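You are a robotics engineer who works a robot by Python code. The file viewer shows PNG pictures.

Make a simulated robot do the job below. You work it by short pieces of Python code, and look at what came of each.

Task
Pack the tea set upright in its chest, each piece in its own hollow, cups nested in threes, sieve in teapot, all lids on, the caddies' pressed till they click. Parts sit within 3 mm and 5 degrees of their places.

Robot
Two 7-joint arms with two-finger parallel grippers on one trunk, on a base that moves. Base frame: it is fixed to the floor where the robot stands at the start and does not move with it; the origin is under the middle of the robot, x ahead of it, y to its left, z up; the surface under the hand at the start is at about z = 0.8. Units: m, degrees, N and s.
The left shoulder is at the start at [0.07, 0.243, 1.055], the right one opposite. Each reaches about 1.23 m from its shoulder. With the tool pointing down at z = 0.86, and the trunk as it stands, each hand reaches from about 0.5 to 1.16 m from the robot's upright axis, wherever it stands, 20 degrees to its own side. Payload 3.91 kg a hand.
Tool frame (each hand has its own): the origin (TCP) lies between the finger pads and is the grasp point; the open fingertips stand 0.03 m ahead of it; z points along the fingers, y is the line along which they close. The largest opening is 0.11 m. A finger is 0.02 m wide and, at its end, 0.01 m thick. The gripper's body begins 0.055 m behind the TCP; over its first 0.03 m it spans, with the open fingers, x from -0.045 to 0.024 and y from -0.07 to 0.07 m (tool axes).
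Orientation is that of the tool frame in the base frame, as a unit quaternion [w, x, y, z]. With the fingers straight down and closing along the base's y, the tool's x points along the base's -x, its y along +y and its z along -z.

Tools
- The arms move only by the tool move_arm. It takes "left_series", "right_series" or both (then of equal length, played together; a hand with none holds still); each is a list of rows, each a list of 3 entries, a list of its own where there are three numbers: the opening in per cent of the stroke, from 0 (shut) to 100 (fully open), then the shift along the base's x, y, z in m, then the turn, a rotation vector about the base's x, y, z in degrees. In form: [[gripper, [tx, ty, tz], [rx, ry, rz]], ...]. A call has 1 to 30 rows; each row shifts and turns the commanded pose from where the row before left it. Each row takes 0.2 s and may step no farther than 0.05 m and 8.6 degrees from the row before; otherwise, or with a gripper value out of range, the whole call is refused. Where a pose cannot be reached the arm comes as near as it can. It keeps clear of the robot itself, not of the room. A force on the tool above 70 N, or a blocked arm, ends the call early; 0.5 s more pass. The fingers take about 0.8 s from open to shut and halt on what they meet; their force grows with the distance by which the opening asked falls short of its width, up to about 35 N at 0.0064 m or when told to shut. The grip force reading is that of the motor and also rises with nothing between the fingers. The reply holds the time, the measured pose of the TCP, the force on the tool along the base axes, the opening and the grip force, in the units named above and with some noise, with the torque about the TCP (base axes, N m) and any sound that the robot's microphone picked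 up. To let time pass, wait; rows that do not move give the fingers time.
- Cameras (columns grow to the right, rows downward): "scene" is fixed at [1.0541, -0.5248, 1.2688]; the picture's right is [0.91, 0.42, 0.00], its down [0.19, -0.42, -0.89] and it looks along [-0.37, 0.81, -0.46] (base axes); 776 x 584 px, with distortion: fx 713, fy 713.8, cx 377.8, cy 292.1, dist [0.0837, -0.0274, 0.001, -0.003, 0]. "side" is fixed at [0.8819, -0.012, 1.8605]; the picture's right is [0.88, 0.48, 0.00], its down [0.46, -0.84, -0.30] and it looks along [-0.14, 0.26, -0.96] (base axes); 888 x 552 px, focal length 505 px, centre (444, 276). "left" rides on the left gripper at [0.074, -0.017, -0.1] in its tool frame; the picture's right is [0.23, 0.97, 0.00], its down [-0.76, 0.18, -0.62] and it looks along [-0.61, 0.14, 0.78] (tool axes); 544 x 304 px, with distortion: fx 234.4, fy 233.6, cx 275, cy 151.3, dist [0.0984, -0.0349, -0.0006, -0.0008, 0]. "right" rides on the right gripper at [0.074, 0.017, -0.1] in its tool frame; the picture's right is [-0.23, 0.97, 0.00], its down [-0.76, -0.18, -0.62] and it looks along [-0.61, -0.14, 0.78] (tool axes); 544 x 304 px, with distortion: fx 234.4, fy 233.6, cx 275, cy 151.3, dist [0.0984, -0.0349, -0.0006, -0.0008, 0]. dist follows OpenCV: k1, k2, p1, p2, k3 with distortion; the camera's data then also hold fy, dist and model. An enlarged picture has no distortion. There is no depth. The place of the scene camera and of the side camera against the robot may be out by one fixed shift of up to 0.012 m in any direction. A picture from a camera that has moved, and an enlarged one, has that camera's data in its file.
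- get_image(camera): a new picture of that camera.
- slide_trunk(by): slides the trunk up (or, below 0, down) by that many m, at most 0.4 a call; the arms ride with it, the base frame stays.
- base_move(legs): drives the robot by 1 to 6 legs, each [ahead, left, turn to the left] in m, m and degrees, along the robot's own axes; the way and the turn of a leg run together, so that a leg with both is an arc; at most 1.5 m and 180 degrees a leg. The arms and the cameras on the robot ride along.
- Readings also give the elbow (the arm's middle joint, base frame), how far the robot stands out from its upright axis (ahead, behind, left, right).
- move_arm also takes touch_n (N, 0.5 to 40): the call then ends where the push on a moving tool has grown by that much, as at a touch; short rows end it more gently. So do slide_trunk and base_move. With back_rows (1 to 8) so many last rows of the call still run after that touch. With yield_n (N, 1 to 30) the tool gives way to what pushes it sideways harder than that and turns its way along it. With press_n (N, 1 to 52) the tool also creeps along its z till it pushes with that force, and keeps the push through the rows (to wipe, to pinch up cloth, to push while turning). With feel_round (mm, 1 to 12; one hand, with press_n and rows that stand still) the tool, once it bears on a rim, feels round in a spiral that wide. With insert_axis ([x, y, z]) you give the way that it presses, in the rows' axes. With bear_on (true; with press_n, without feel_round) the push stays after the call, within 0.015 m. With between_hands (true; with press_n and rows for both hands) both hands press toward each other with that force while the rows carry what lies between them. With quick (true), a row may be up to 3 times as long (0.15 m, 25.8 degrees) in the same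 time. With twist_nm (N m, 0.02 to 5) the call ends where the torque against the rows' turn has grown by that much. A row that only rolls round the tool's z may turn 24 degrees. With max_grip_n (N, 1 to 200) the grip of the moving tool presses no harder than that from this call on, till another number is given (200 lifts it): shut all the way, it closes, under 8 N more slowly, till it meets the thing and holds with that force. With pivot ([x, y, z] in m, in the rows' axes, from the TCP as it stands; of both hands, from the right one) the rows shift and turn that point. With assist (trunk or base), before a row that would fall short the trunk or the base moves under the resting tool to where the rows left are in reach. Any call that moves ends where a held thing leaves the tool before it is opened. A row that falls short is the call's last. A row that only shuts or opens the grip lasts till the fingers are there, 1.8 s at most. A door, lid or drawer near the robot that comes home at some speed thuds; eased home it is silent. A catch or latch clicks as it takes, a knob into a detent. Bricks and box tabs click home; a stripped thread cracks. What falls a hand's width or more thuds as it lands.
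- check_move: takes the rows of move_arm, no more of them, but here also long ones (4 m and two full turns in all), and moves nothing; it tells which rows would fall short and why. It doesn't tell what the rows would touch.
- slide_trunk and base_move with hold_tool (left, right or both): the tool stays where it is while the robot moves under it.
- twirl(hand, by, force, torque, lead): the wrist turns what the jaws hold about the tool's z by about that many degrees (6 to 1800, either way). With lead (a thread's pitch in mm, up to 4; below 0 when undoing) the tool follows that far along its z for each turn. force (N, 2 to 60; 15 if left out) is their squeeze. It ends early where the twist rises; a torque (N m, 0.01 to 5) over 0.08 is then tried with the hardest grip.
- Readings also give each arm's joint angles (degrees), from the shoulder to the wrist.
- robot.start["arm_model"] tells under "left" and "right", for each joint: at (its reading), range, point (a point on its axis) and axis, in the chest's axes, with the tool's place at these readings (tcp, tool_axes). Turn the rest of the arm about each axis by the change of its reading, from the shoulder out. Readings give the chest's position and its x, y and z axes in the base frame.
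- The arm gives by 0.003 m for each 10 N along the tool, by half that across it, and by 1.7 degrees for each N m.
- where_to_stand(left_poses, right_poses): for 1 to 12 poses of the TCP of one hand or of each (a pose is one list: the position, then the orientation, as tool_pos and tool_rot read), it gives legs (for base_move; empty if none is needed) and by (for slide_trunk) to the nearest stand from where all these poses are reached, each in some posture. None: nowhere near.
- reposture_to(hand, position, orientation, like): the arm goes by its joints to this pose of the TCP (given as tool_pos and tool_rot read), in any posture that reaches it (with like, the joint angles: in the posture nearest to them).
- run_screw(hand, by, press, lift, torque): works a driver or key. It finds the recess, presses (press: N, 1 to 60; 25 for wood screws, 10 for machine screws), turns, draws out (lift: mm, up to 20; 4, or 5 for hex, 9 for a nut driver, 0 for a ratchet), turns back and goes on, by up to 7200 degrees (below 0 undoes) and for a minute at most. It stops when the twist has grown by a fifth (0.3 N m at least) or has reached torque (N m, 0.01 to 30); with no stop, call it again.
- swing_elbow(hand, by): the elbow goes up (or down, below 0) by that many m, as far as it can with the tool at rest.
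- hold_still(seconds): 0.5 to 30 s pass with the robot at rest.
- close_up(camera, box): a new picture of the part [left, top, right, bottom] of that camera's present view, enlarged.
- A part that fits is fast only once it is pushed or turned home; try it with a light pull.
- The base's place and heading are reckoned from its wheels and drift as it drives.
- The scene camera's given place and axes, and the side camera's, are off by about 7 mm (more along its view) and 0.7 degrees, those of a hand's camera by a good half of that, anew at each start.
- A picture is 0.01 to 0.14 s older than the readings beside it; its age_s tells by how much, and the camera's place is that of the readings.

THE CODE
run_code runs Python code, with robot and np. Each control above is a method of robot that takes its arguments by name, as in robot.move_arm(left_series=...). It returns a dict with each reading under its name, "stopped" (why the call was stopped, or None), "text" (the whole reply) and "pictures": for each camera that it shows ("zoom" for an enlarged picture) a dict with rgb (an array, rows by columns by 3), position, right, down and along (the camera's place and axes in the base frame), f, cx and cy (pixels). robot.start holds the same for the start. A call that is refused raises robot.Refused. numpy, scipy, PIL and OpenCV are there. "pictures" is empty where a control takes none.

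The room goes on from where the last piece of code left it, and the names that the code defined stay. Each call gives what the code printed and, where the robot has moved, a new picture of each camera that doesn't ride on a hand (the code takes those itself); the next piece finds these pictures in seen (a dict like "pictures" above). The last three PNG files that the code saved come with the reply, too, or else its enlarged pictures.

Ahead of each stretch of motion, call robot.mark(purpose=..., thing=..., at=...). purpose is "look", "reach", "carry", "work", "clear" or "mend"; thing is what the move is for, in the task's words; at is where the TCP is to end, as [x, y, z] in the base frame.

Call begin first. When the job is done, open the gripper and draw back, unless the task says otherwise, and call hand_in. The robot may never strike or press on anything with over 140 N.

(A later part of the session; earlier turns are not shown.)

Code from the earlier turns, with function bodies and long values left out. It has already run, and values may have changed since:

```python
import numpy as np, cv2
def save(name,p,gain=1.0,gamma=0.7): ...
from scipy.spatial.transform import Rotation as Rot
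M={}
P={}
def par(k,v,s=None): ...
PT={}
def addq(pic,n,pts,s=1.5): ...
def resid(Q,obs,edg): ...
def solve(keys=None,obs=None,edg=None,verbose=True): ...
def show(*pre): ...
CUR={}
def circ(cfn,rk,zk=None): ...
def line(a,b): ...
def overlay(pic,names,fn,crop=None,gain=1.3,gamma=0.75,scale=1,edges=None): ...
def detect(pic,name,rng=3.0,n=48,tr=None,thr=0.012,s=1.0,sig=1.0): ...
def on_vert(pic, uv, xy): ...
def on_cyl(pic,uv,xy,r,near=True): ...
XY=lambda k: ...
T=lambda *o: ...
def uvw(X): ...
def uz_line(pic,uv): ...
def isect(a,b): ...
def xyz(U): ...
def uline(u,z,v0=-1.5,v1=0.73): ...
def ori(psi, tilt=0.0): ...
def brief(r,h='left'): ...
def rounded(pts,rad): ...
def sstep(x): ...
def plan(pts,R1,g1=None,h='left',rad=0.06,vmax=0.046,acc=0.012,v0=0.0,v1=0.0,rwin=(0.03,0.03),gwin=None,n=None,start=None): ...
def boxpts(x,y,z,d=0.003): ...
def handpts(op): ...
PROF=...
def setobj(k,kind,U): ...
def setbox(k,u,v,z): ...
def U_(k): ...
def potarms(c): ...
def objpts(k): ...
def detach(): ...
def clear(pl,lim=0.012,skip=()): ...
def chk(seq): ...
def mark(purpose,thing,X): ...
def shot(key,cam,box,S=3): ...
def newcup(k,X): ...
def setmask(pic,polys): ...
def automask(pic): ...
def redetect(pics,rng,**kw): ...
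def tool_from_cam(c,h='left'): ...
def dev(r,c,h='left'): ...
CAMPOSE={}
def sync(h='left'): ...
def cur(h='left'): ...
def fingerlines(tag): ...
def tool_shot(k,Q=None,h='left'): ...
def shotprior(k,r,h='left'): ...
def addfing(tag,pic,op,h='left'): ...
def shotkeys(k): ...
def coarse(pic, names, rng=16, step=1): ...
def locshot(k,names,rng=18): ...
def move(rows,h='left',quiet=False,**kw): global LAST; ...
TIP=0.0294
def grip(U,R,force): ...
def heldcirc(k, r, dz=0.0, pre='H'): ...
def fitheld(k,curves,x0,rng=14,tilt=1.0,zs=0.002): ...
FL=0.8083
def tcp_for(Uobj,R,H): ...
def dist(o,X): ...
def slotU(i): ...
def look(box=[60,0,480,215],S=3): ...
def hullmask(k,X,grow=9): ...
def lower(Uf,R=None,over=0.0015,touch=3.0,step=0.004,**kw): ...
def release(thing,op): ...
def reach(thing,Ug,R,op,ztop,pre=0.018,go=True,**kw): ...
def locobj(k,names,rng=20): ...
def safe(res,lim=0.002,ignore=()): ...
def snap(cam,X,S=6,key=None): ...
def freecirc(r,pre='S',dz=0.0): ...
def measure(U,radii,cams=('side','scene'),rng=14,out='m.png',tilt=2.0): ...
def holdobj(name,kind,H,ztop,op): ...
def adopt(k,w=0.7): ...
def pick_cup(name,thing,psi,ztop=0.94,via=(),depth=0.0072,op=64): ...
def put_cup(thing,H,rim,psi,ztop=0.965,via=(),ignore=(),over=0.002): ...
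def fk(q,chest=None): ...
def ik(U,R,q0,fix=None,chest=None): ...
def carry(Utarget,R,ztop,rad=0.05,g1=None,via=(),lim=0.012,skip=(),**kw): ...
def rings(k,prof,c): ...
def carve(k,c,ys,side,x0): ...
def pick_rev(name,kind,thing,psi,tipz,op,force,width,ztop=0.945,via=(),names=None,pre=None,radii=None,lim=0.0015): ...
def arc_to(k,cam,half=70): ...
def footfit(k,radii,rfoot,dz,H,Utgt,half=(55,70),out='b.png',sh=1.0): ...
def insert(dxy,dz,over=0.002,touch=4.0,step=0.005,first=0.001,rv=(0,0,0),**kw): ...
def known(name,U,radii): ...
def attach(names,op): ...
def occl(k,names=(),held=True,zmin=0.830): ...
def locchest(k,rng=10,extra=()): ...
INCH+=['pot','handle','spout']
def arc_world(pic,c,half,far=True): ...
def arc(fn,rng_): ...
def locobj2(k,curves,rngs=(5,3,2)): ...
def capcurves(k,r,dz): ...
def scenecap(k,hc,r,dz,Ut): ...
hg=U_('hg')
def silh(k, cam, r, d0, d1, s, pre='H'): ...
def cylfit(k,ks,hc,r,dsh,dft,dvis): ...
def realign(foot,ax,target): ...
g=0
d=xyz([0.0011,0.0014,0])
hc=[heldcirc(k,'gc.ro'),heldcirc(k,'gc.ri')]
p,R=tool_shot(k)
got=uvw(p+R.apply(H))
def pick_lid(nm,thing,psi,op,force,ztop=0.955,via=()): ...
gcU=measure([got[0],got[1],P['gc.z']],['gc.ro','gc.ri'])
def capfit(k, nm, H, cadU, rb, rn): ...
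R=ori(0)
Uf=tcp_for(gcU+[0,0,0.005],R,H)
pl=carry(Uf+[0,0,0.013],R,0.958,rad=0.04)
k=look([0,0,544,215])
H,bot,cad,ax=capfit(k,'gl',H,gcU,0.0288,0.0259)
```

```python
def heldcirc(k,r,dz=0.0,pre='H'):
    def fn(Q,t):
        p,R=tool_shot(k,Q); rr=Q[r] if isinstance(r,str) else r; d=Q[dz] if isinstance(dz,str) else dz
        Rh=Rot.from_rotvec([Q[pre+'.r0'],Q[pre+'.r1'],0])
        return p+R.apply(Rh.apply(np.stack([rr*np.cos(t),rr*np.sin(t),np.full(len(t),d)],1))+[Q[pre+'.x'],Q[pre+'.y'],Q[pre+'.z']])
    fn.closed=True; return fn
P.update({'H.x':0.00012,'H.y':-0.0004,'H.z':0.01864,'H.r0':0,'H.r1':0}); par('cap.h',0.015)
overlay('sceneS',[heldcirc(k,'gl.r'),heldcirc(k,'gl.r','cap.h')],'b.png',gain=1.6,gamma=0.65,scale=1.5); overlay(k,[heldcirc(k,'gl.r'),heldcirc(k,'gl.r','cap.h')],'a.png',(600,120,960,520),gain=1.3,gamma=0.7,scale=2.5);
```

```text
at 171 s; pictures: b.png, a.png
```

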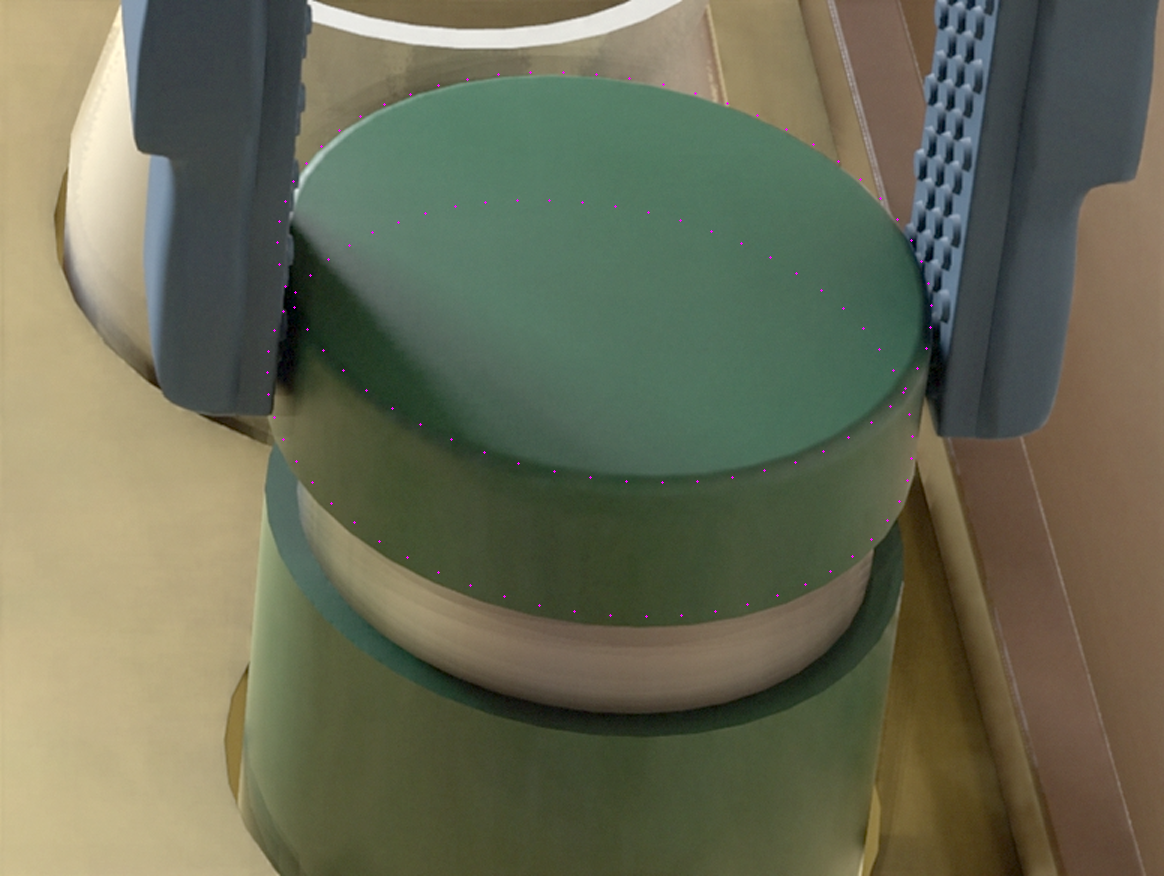

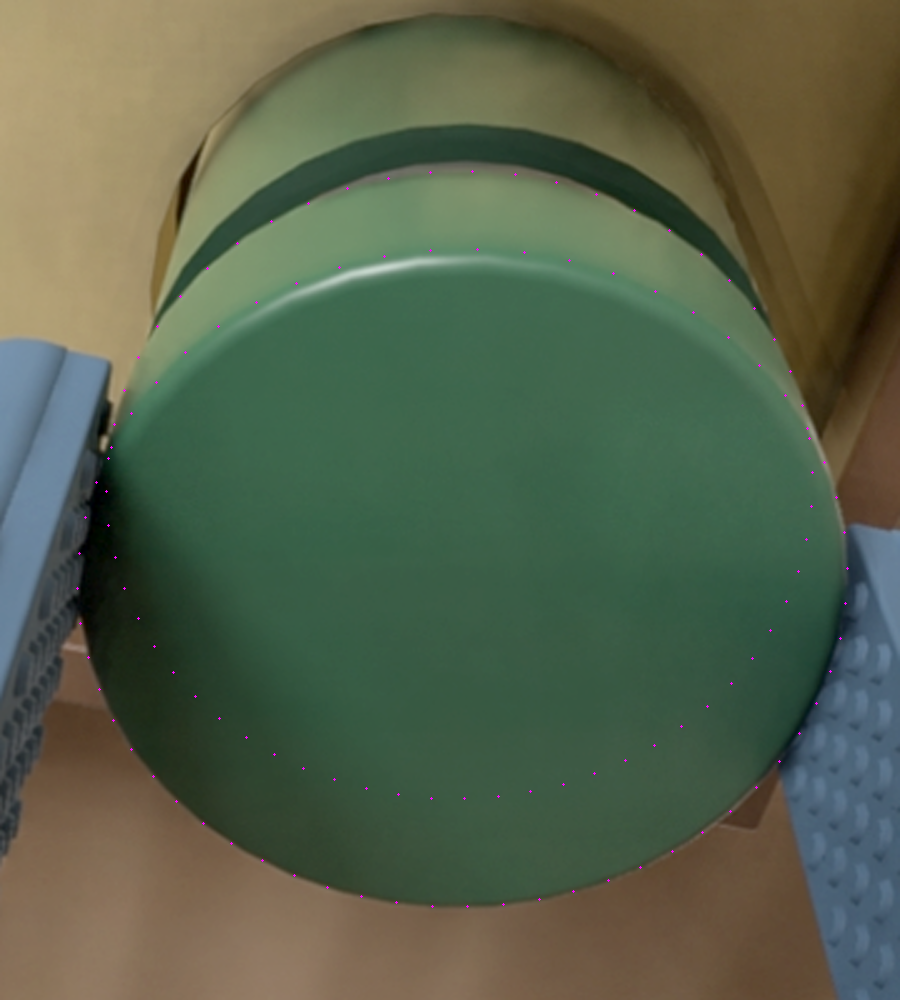

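```python
par('gl.rb',0.0293,0.0005);par('rl.rb',0.0203,0.0005);par('cap.h',0.0153,0.0003)
def capfit(k,nm,H,cadU,rb,rn,resnap=True,tilt=0.25):
    ks=snap('scene',xyz([cadU[0],cadU[1],0.868])) if resnap else 'sceneS'; X=xyz(cadU)
    for a,v in zip('xyz',H): par('H.'+a,v,0.0003)
    par('H.r0',0,np.radians(tilt));par('H.r1',0,np.radians(tilt))
    top_,bot_=heldcirc(k,nm+'.r'),heldcirc(k,nm+'.rb','cap.h')
    n1=arc_to(k,k,62)[0]; a1=(n1[0]+n1[1])/2; n2=arc_to(k,ks,58); a2=(n2[0][0]+n2[0][1])/2+np.pi
    hcs=[arc(top_,[(a1+np.pi-1.5,a1+np.pi+1.5)]),arc(bot_,[(n1[0],a1-0.6)]),arc(bot_,[(a1+0.6,n1[1])])]; sc=[arc(bot_,n2),arc(top_,[(a2-0.9,a2+0.9)])]
    for a_,v in zip('xyz',X): par('S.'+a_,v,0.0005 if a_!='z' else 0.00005)
    par('S.r0',0,1e-4);par('S.r1',0,1e-4); sh=freecirc(rb,dz=-0.0101); nb=freecirc(rn,dz=-0.0101)
    for r_ in (8,4,2):
        E=[e for n in hcs for e in [detect(k,n,2,n=30)] if e]+[e for n in sc for e in [detect(ks,n,r_,n=30,s=1.5)] if e]
        E+=[e for e in [detect(k,sh,min(r_,4),n=40,tr=arc_world(k,X,50,False)),detect(ks,sh,min(r_,4),n=30,tr=arc_world(ks,X,60,False),s=1.5),detect(ks,nb,min(r_,4),n=30,tr=arc_world(ks,X,55,False),s=1.5)] if e]
        solve(['H.x','H.y','H.z','H.r0','H.r1','S.x','S.y',nm+'.rb','cap.h']+[f'{k}.t{i}' for i in range(3)],[],E+LOCE,False)
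    H=np.array([P['H.'+a] for a in 'xyz']); p,R=tool_shot(k); ax=(R*Rot.from_rotvec([P['H.r0'],P['H.r1'],0])).apply([0,0,1.0]); bot=uvw(p+R.apply(H)+ax*P['cap.h']); cad=uvw([P['S.'+a] for a in 'xyz'])
    print('H',H*1000,'rb,h',P[nm+'.rb'],P['cap.h'],'axis deg',np.degrees(uvw(ax)[:2]),'lid bottom - neck top mm',(bot-cad)*1000,'caddy moved',(cad-cadU)*1000,[(float(resid(P,[],[e]).mean().round(1)),float(resid(P,[],[e]).std().round(1))) for e in E])
    overlay(ks,[],'b.png',gain=1.6,gamma=0.65,edges=E,scale=1.3); overlay(k,[],'a.png',(500,50,1100,560),gain=1.3,gamma=0.7,edges=E,scale=1.5)
    return H,bot,cad,uvw(ax)
LOCE=[dict(e,s=e['s']*2) for e in locchest(k)]
H,bot,cad,ax=capfit(k,'gl',[0.00012,-0.0004,0.01864],gcU,0.0288,0.0259,False)
```

```text
L53 hand [ 0.8851 -0.3897  0.907 ] vs est mm [-0. -0.  0.] rms 0.57 174 sd [0.19 0.2  0.19]
H [-0.0993 -0.3834 18.8436] rb,h 0.02902110271463314 0.01564294263870825 axis deg [0.1727 0.2851] lid bottom - neck top mm [-0.49    0.3649  2.3231] caddy moved [-0.0343  0.06    0.    ] [(0.0, 0.5), (0.0, 0.4), (-0.0, 0.2), (-0.1, 0.3), (-0.0, 0.4), (0.1, 0.3), (0.2, 0.3), (-0.2, 0.3)]
at 171 s; pictures: b.png, a.png
```

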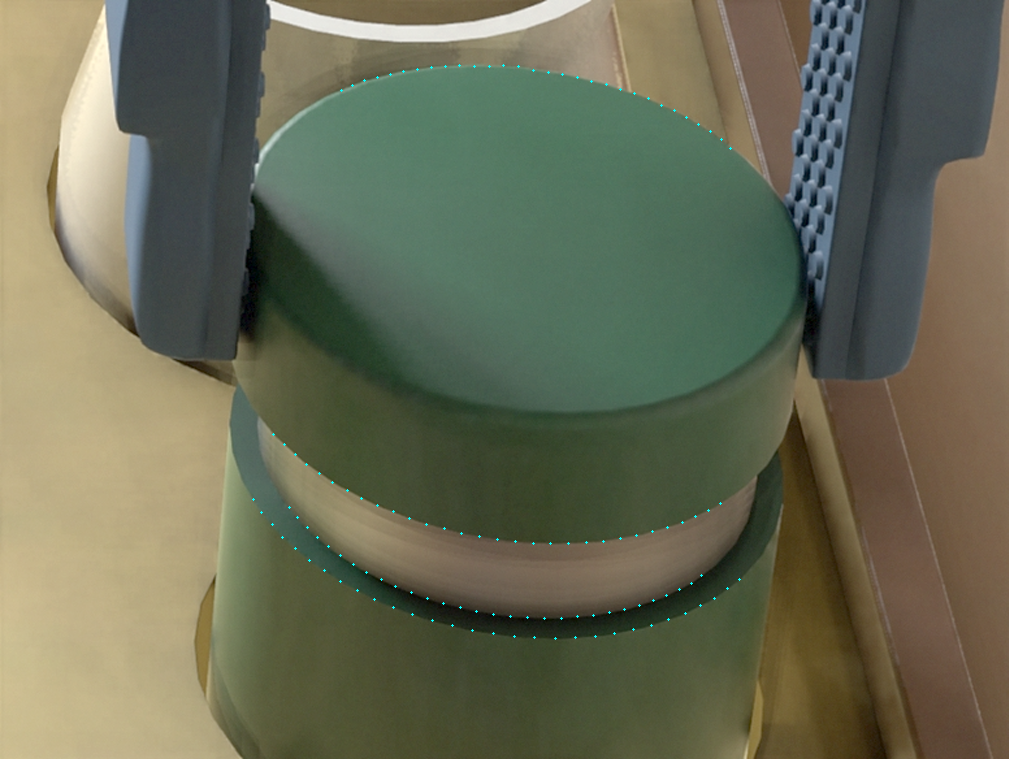

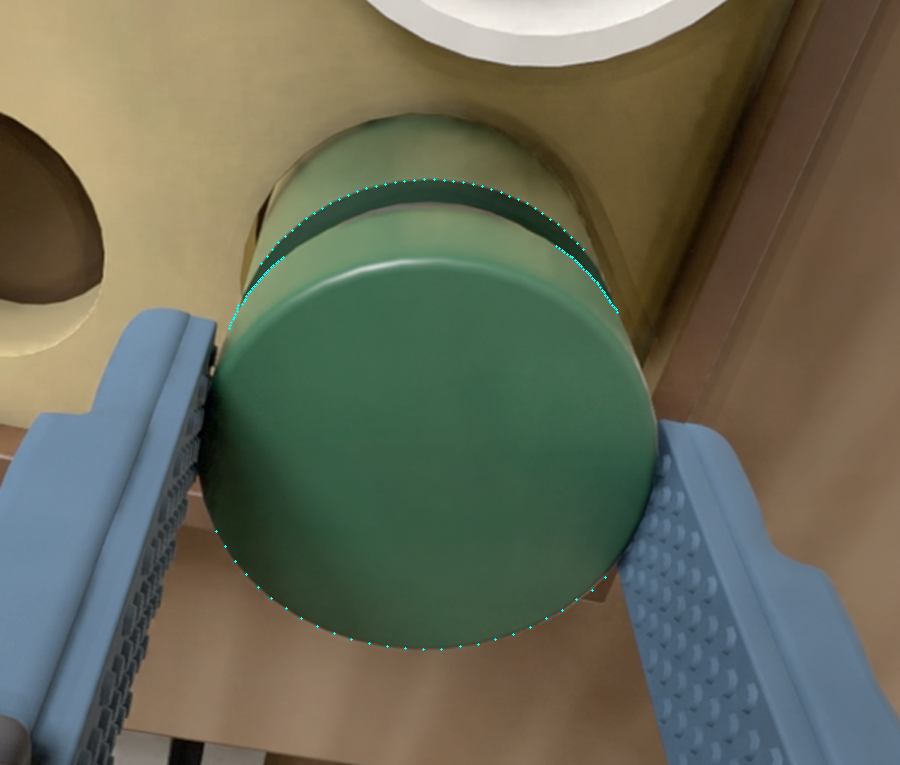

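```python
r=insert((0.0005,-0.0005),0.0124,over=0.001,touch=4,first=0.0005,step=0.0025)
k=look([0,0,544,215]); LOCE=[dict(e,s=e['s']*2) for e in locchest(k)]; adopt(k,1.0)
p,R=tool_shot(k); print('lid bottom - neck top',(uvw(p+R.apply(H+[0,0,P['cap.h']]))-gcU)*1000)
snap('scene',xyz([gcU[0],gcU[1],0.868])); overlay('sceneS',[heldcirc(k,'gl.r'),heldcirc(k,'gl.rb','cap.h')],'b.png',gain=1.6,gamma=0.65,scale=1.4);
```

```text
t=173.0 stop=stopped in row 7 (left hand): the force on the tool changed by as much as was asked; the commanded pose now lies on the row's line, as far along as the tool got uvz=[ 0.8859 -0.391   0.8955] meas-want=[ 0.3 -0.9  1.9] psi=0.06 tilt=[0.03 0.17] F=[0.0, 0.9, 2.2] open=0.0574 grip=27.7 j=[88.5, 11.4, -81.3, 61.4, 84.3, -96.3, -19.2]
   | stopped in row 7 (left hand): the force on the tool changed by as much as was asked; the commanded pose now lies on the row's line, as far along as the tool got
L54 hand [ 0.8859 -0.391   0.8955] vs est mm [-0. -0.  0.] rms 0.61 178 sd [0.18 0.19 0.17]
lid bottom - neck top [ 0.2395 -0.9146 -9.1326]
at 173 s; pictures: scene, side, b.png
```

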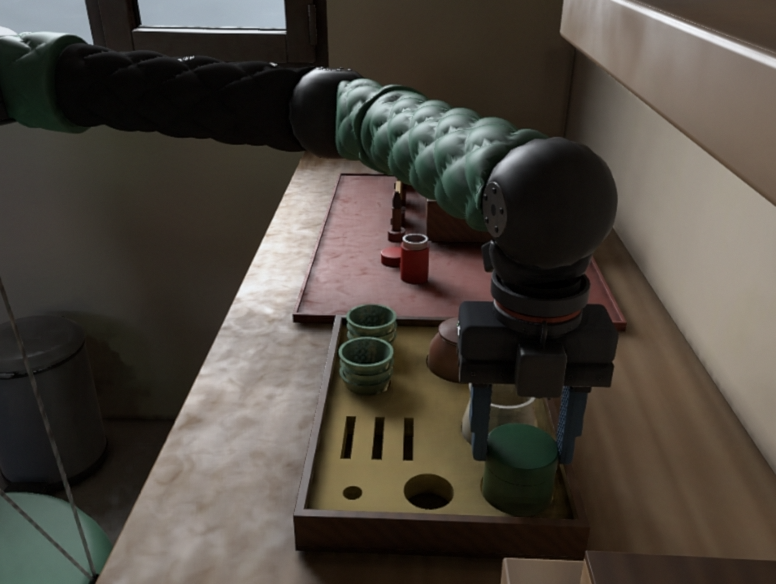

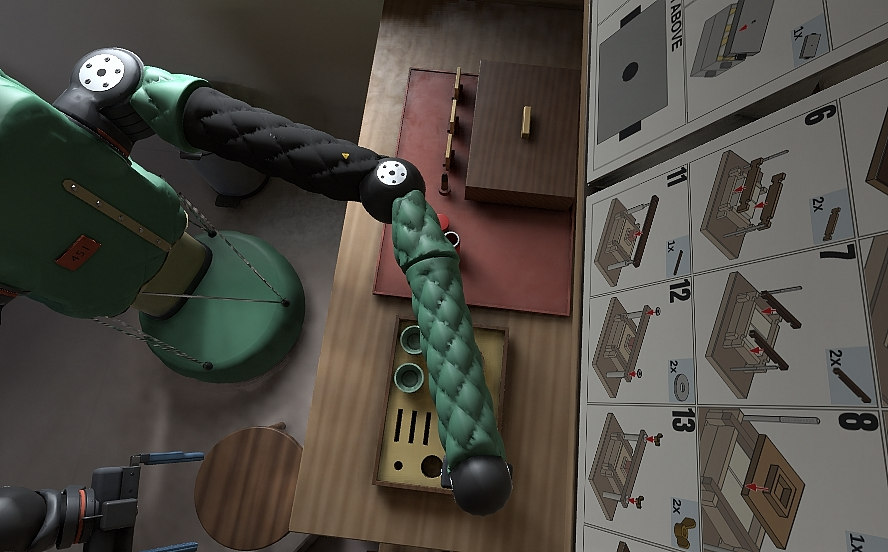

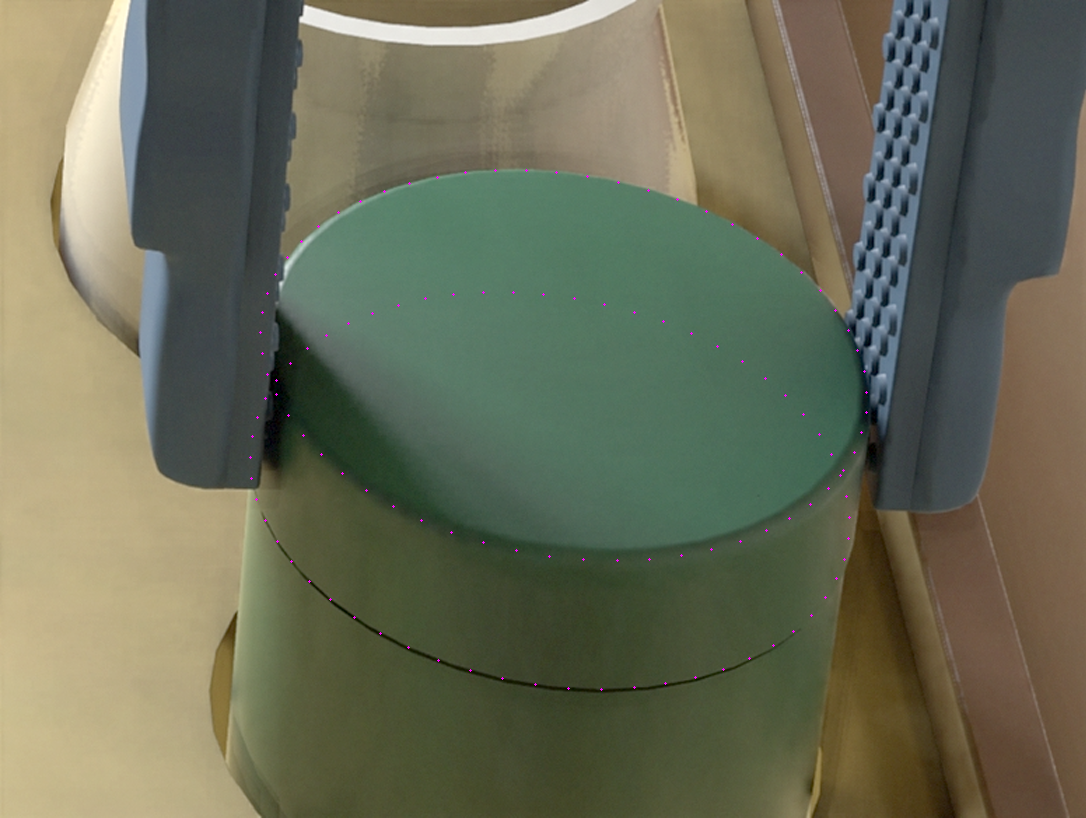

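```python
mark('work','green caddy lid',cur()[0]-[0,0,0.001])
r=move([[0,[0,0,0],[0,0,0]]]*6,press_n=20); print(r['text'][-600:])
snap('scene',xyz([gcU[0],gcU[1],0.868])); save('b.png',cv2.resize(M['sceneS']['rgb'],None,fx=1.4,fy=1.4,interpolation=cv2.INTER_CUBIC),1.6,0.65)
```

```text
t=174.5 stop=None uvz=[ 0.8847 -0.3903  0.8925] meas-want=[-1.2  0.7 -3. ] psi=-0.03 tilt=[0.23 0.13] F=[-0.5, 1.9, 18.7] open=0.0574 grip=27.9 j=[88.2, 11.4, -81.3, 61.2, 83.9, -96.1, -19.4]
   | heard: snap
, 0.88, 0.113]
right_wrist_force: [0.1, 0.7, 0.0]
right_mean force: [-0.15, -0.07, -0.18]
right_torque: [0.06, 0.0, -0.03]
right_opening: 0.1097
right_grip_force: 0.1
right_joint angles: [91.6, 76.5, -68.9, 138.3, -99.2, 63.9, -144.4]
right_elbow: [0.2301, -0.7606, 1.0692]
left joints allow a turn about the tool's z of: [150.0, -190.0]
trunk travel left (down, up): [-0.495, 0.445]
robot x, y, heading: [-0.0012, 0.0013, -0.1]
stands out: [1.028, 0.27, 0.401, 0.849]
chest position: [0.0071, -0.0039, 1.0492]
chest axes: [[1.0, 0.0, -0.0075], [0.0, 1.0, 0.0032], [0.0075, -0.0032, 1.0]]
heard: snap
at 175 s; pictures: scene, side, b.png
```

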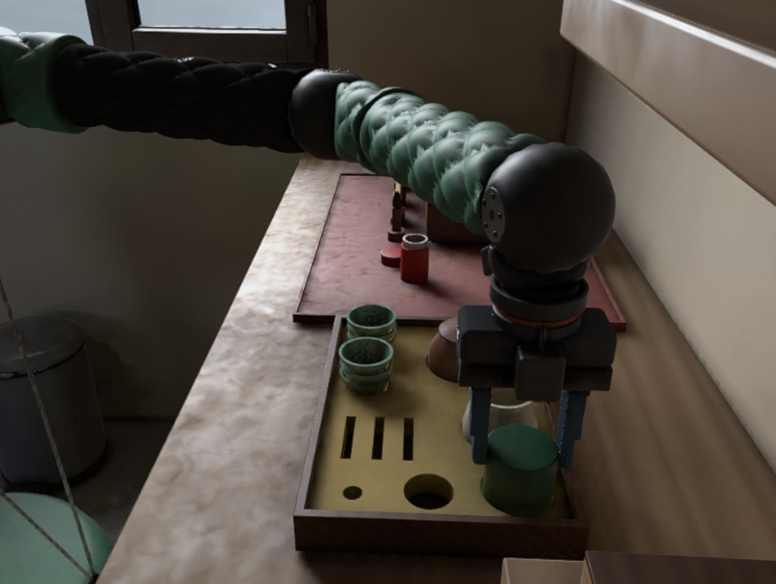

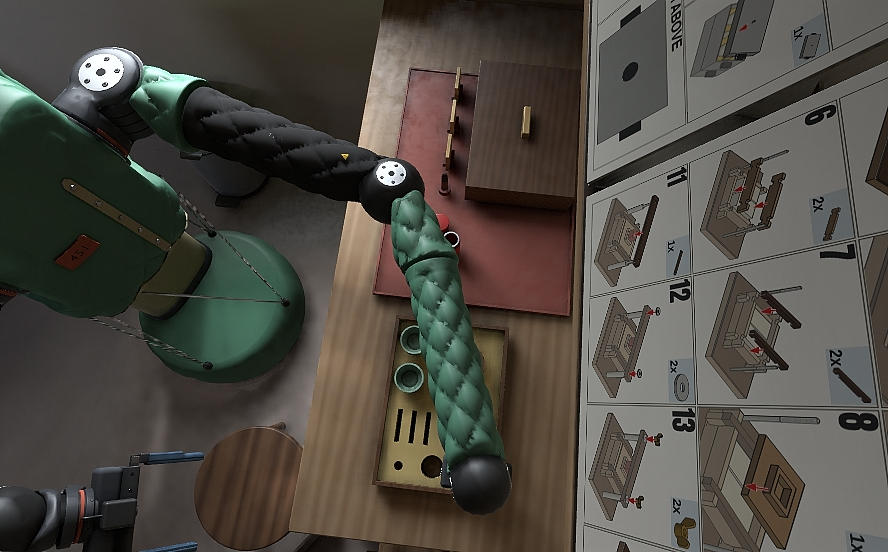

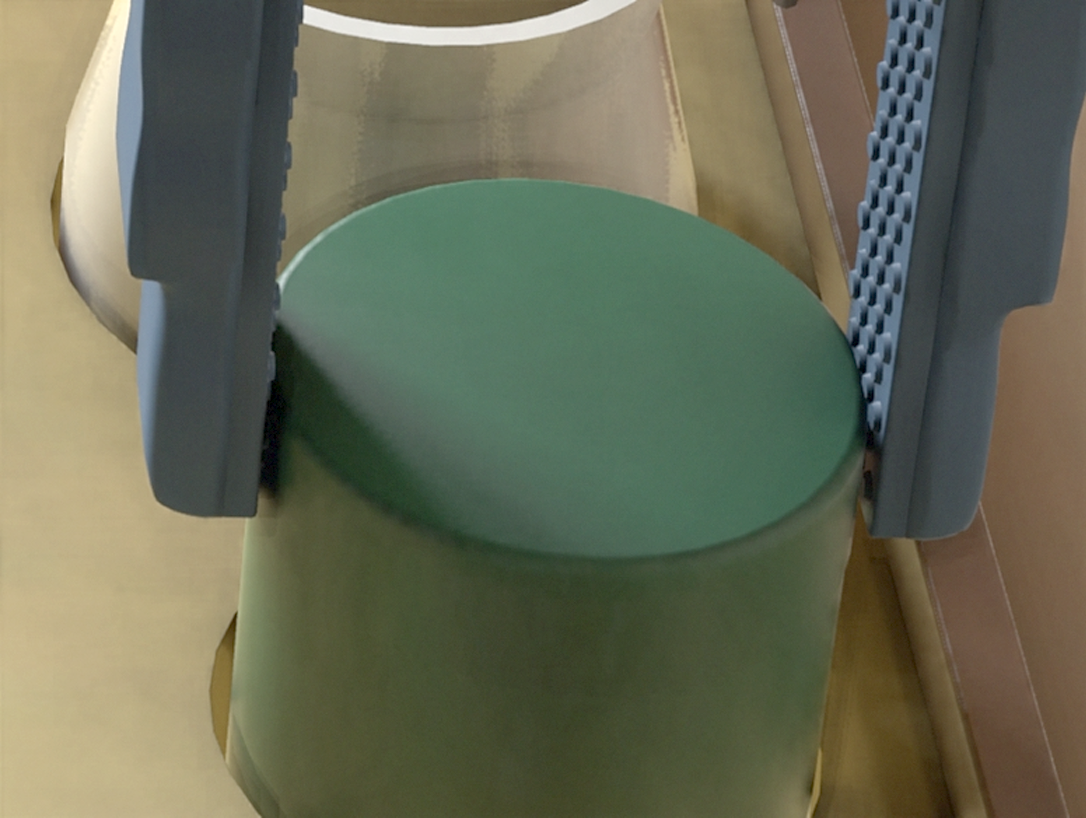

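```python
s0=M['sceneS']['rgb'].copy()
r=move([[0,[0,0,0.003],[0,0,0]]]*2)
k=look([0,0,544,215]); E=locchest(k); adopt(k,1.0)
snap('scene',xyz([gcU[0],gcU[1],0.868])); save('b.png',np.hstack([s0,M['sceneS']['rgb']]),1.6,0.65)
```

```text
t=175.1 stop=None uvz=[ 0.8854 -0.3907  0.8921] meas-want=[ 0.8 -0.4 -6.4] psi=0.07 tilt=[0.02 0.2 ] F=[-1.2, -0.8, 5.4] open=0.0574 grip=27.6 j=[88.1, 11.4, -81.1, 61.2, 83.9, -96.3, -19.4]
L55 hand [ 0.8861 -0.3909  0.8921] vs est mm [ 0.7 -0.2  0. ] rms 0.63 189 sd [0.17 0.18 0.17]
at 175 s; pictures: scene, side, b.png
```

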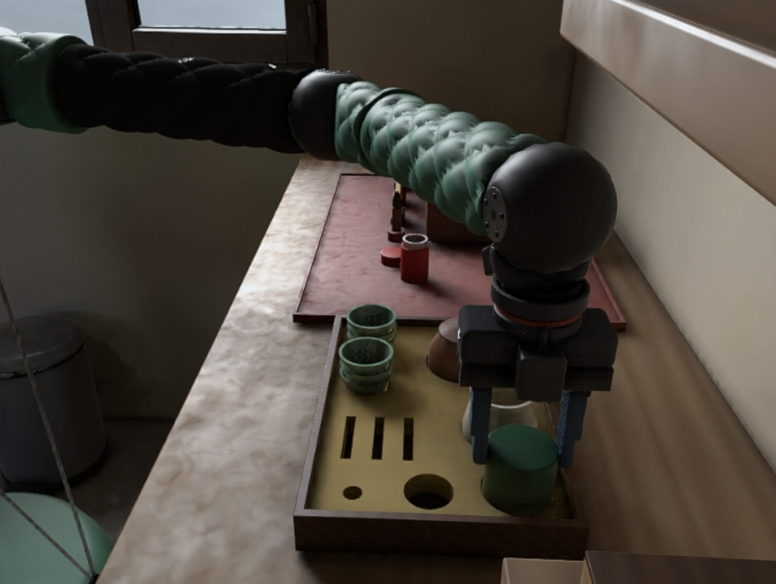

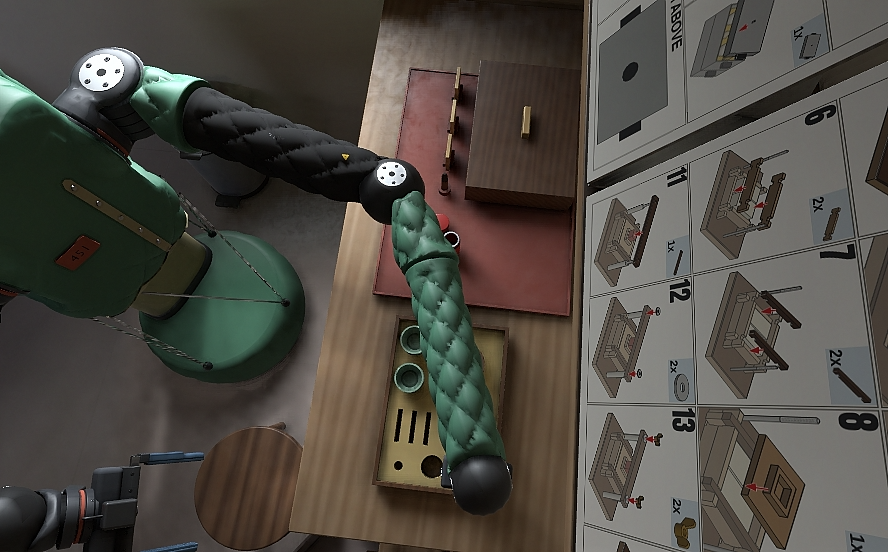

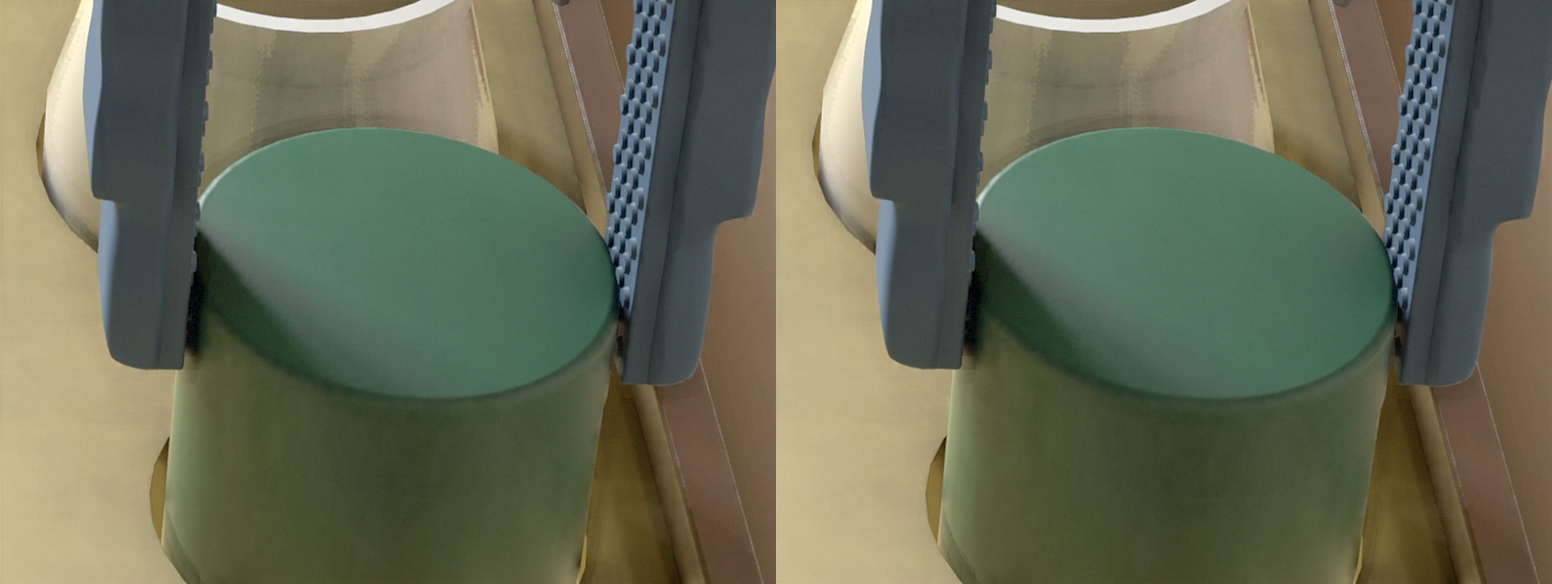

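```python
r=move([[0,[0,0,0.003],[0,0,0]]]*2)
k=look([0,0,544,215]); E=locchest(k); CAMPOSE['left']=(tool_shot(k)[0],cur()[1])
snap('scene',xyz([gcU[0],gcU[1],0.868])); save('b.png',np.hstack([s0,M['sceneS']['rgb']]),1.6,0.65)
```

```text
t=176.0 stop=None uvz=[ 0.8861 -0.3908  0.8978] meas-want=[ 0.1  0.5 -1.3] psi=0.11 tilt=[0.08 0.14] F=[-0.1, 0.5, -0.7] open=0.0574 grip=27.6 j=[88.3, 11.5, -80.9, 61.4, 83.9, -96.5, -19.2]
L56 hand [ 0.8863 -0.3905  0.8959] vs est mm [ 0.2  0.3 -1.9] rms 0.58 177 sd [0.17 0.18 0.17]
at 176 s; pictures: scene, side, b.png
```

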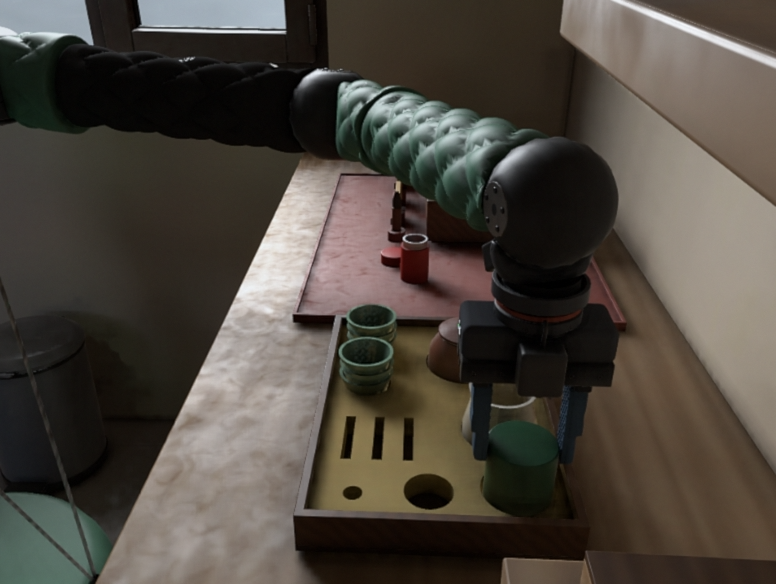

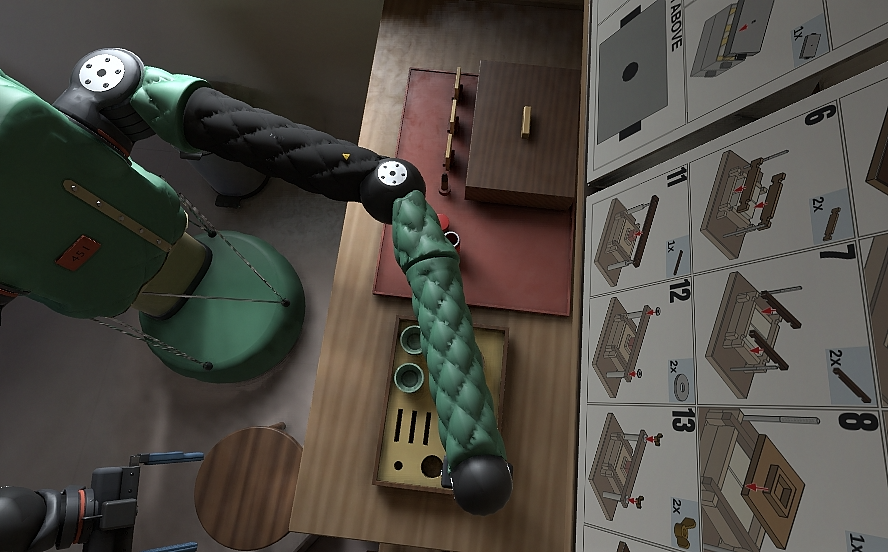

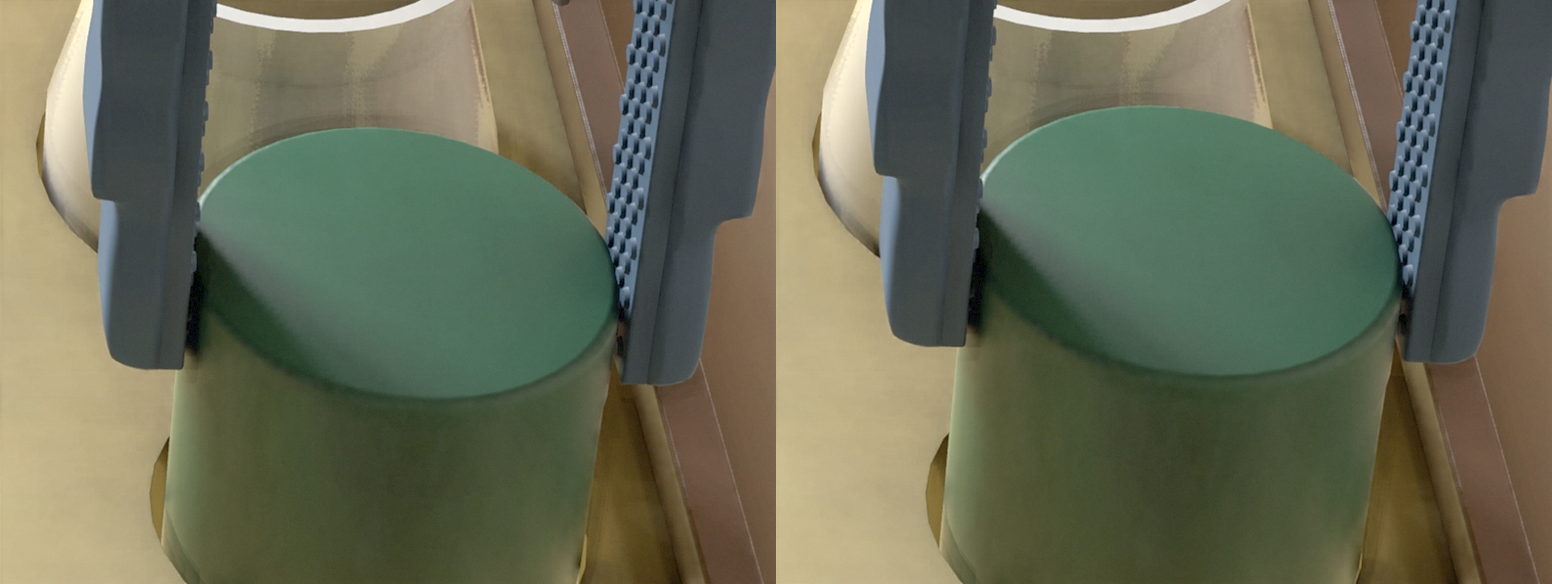

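```python
r=insert((-0.0007,-0.0003),0.0038,over=0.002,touch=3,first=0.001,step=0.0025)
print(uvw(cur()[0])); assert uvw(cur()[0])[2]<0.8935
release('green caddy lid',61); setobj('gl','gl',[gcU[0],gcU[1],0.8602]); INCH.append('gl')
H=pick_rev('rc','rc','red caddy',0,0.846,47,16,0.0382,0.955)
glU=measure([gcU[0],gcU[1],0.8755],['gl.r'],out='m.png'); print((glU-hg)*1000)
hr=U_('hr'); R=ori(0); Uf=tcp_for([hr[0],hr[1],P['rc.z']],R,H)
pl=carry(Uf+[0,0,0.0219+0.004],R,0.98,rad=0.05); res=clear(pl)
```

```text
t=177.3 stop=stopped in row 3 (left hand): the force on the tool changed by as much as was asked; the commanded pose now lies on the row's line, as far along as the tool got uvz=[ 0.886  -0.3902  0.8922] meas-want=[0.4 0.6 2.1] psi=0.06 tilt=[0.11 0.23] F=[0.5, 0.0, -0.3] open=0.0574 grip=27.4 j=[88.1, 11.5, -80.8, 61.5, 83.7, -96.5, -19.2]
   | stopped in row 3 (left hand): the force on the tool changed by as much as was asked; the commanded pose now lies on the row's line, as far along as the tool got
[ 0.886  -0.3902  0.8922]
t=178.0 stop=None uvz=[ 0.8862 -0.3902  0.8921] meas-want=[ 0.7  0.1 -0.5] psi=0.13 tilt=[0.08 0.3 ] F=[-0.1, -0.5, 0.5] open=0.0674 grip=0.1 j=[88.1, 11.4, -80.9, 61.2, 83.7, -96.5, -19.3]
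16 rows; near: hand-gc 6.6@1, hand-gl 3.7@1
t=182.1 stop=None uvz=[0.7948 0.0499 0.91  ] meas-want=[-1.5 -0.5  1.4] psi=0.04 tilt=[ 0.13 -0.09] F=[-0.6, -0.7, -0.3] open=0.0514 grip=0.0 j=[83.8, 59.8, -75.6, 110.8, 89.9, -99.2, -18.2]
L57 hand [0.7941 0.0493 0.9101] vs est mm [-0.7 -0.7  0.2] rms 0.55 96
5 rows; near: 
t=184.9 stop=None uvz=[0.7952 0.0496 0.8754] meas-want=[ 0.1 -1.6  0.1] psi=-0.30 tilt=[-0.05  0.11] F=[-0.2, 0.1, 1.7] open=0.039 grip=16.9 j=[81.3, 59.8, -76.3, 110.7, 87.8, -97.1, -18.8]
held mm [ 1.6291 -0.3074  5.1152] sd [0.1208 0.0392 0.1853] tilt [-0.0003  0.4618] rms 0.6 135
measured [ 0.886  -0.3905  0.8762] off mm [ 0.8 -0.4  0.7] tilt [-1.2 -0.2] rms 1.0 137
[ 1.2077  0.6884 45.9574]
18 rows; near: held-tray 1.7@1, held-foam 3.5@18
at 185 s; pictures: scene, side, a.png, b.png, m.png
```

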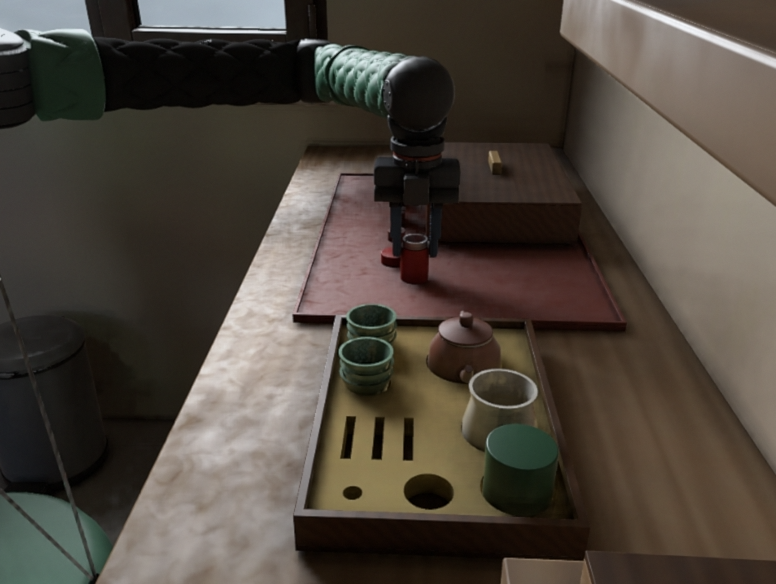

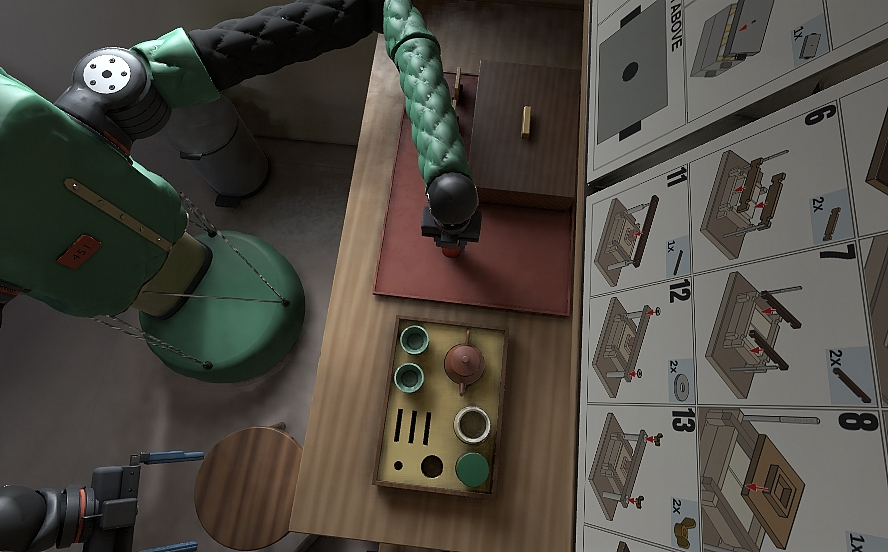

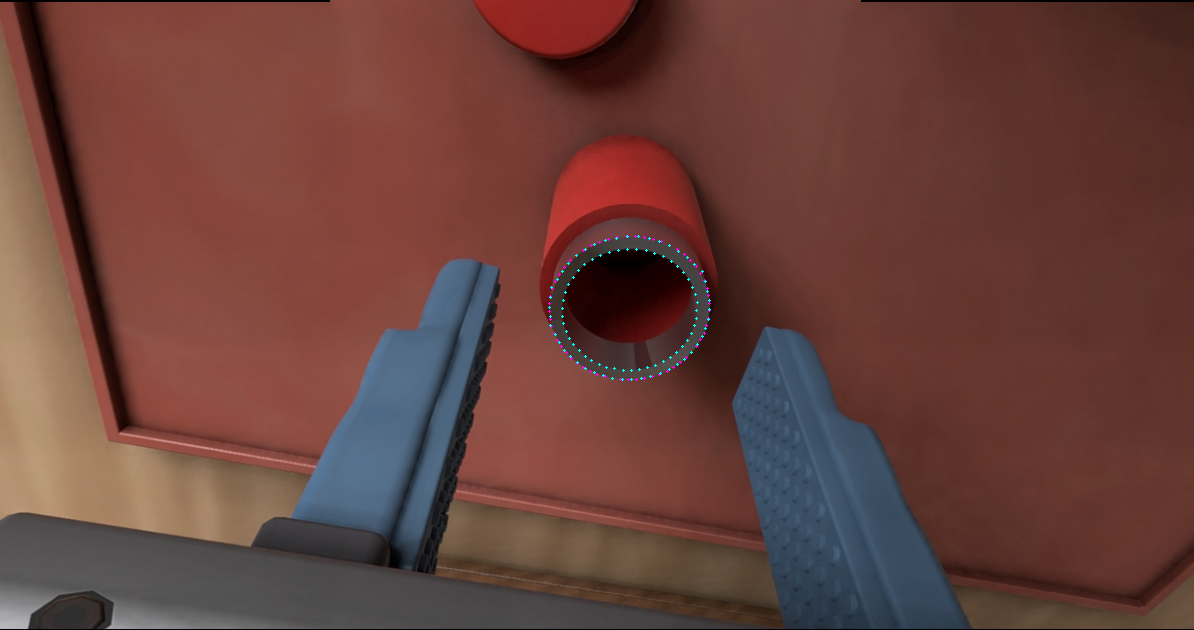

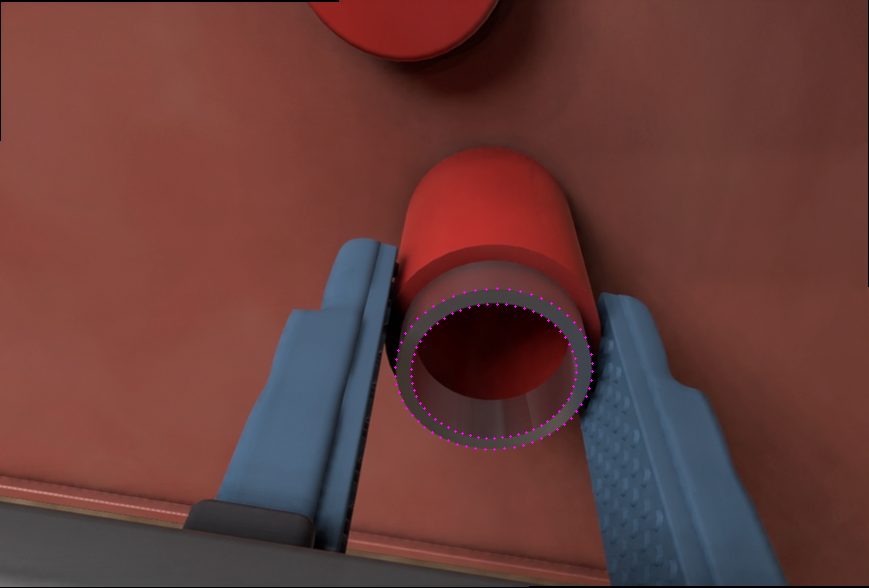

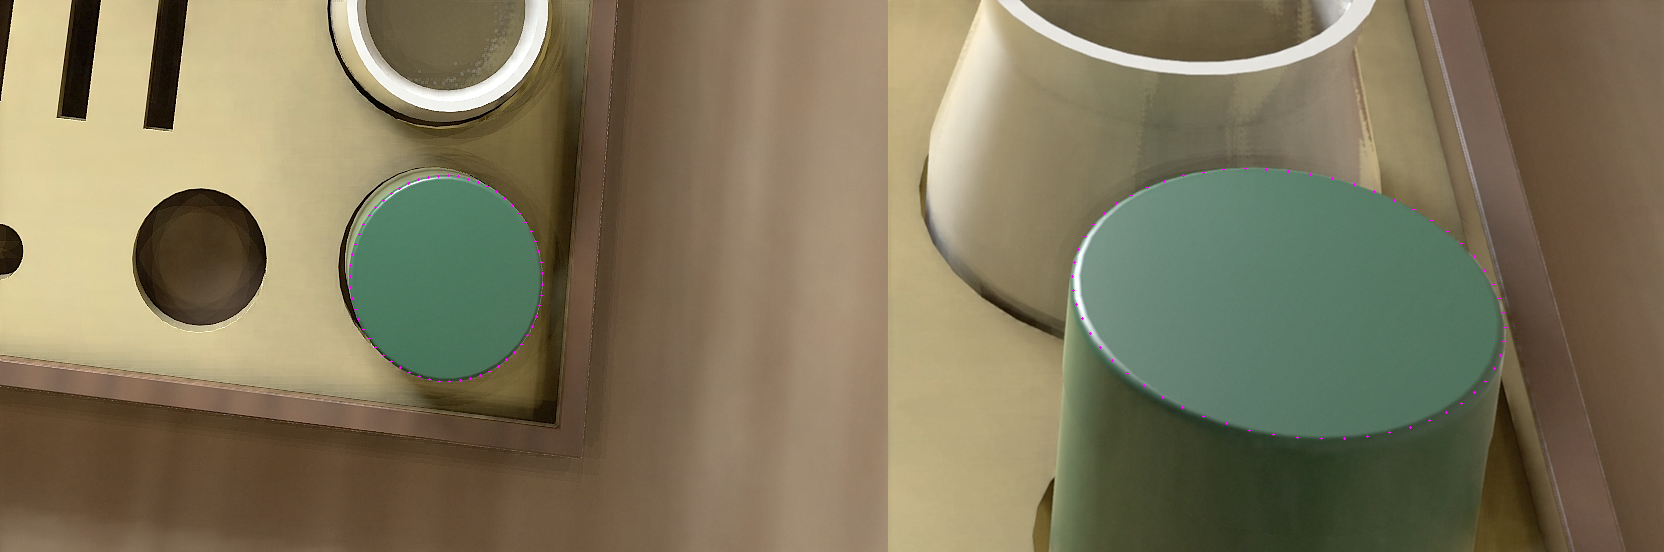

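```python
setobj('gl','gl',[glU[0],glU[1],0.8605]); setobj('gc','gc',[glU[0],glU[1],FL])
safe(res,0.0015,ignore=('tray',)); mark('carry','red caddy',xyz(Uf)); move(pl['rows'])
k=look([0,0,544,215]); E=locchest(k); adopt(k,1.0)
H,foot,rim,E2=footfit(k,['rc.ro','rc.ri'],0.0197,0.0608,H,hr)
overlay(k,[],'a.png',gain=1.1,gamma=0.9,edges=E+E2);
```

```text
t=189.5 stop=None uvz=[ 0.8133 -0.397   0.9005] meas-want=[ 2.1  2.  -0.7] psi=-0.26 tilt=[0.03 0.08] F=[-0.9, 0.2, -1.0] open=0.039 grip=16.5 j=[87.2, 13.4, -80.1, 72.8, 84.3, -97.7, -10.3]
L59 hand [ 0.8133 -0.3977  0.9012] vs est mm [ 0.  -0.7  0.7] rms 0.46 165 sd [0.21 0.18 0.1 ]
held mm [ 1.6633 -0.3091  5.056 ] sd [0.124  0.0399 0.1899] tilt [0.0167 0.3682] rms 0.68 131
foot [ 0.8128 -0.3964  0.8344] off mm [2.   0.91 4.2 ] rim-foot [ 0.3 -0.2 60.8] res [(np.float64(-0.1), np.float64(0.5)), (np.float64(-1.2), np.float64(0.2)), (np.float64(-0.6), np.float64(0.2)), (np.float64(-0.4), np.float64(0.3))]
at 190 s; pictures: scene, side, b.png, a.png
```

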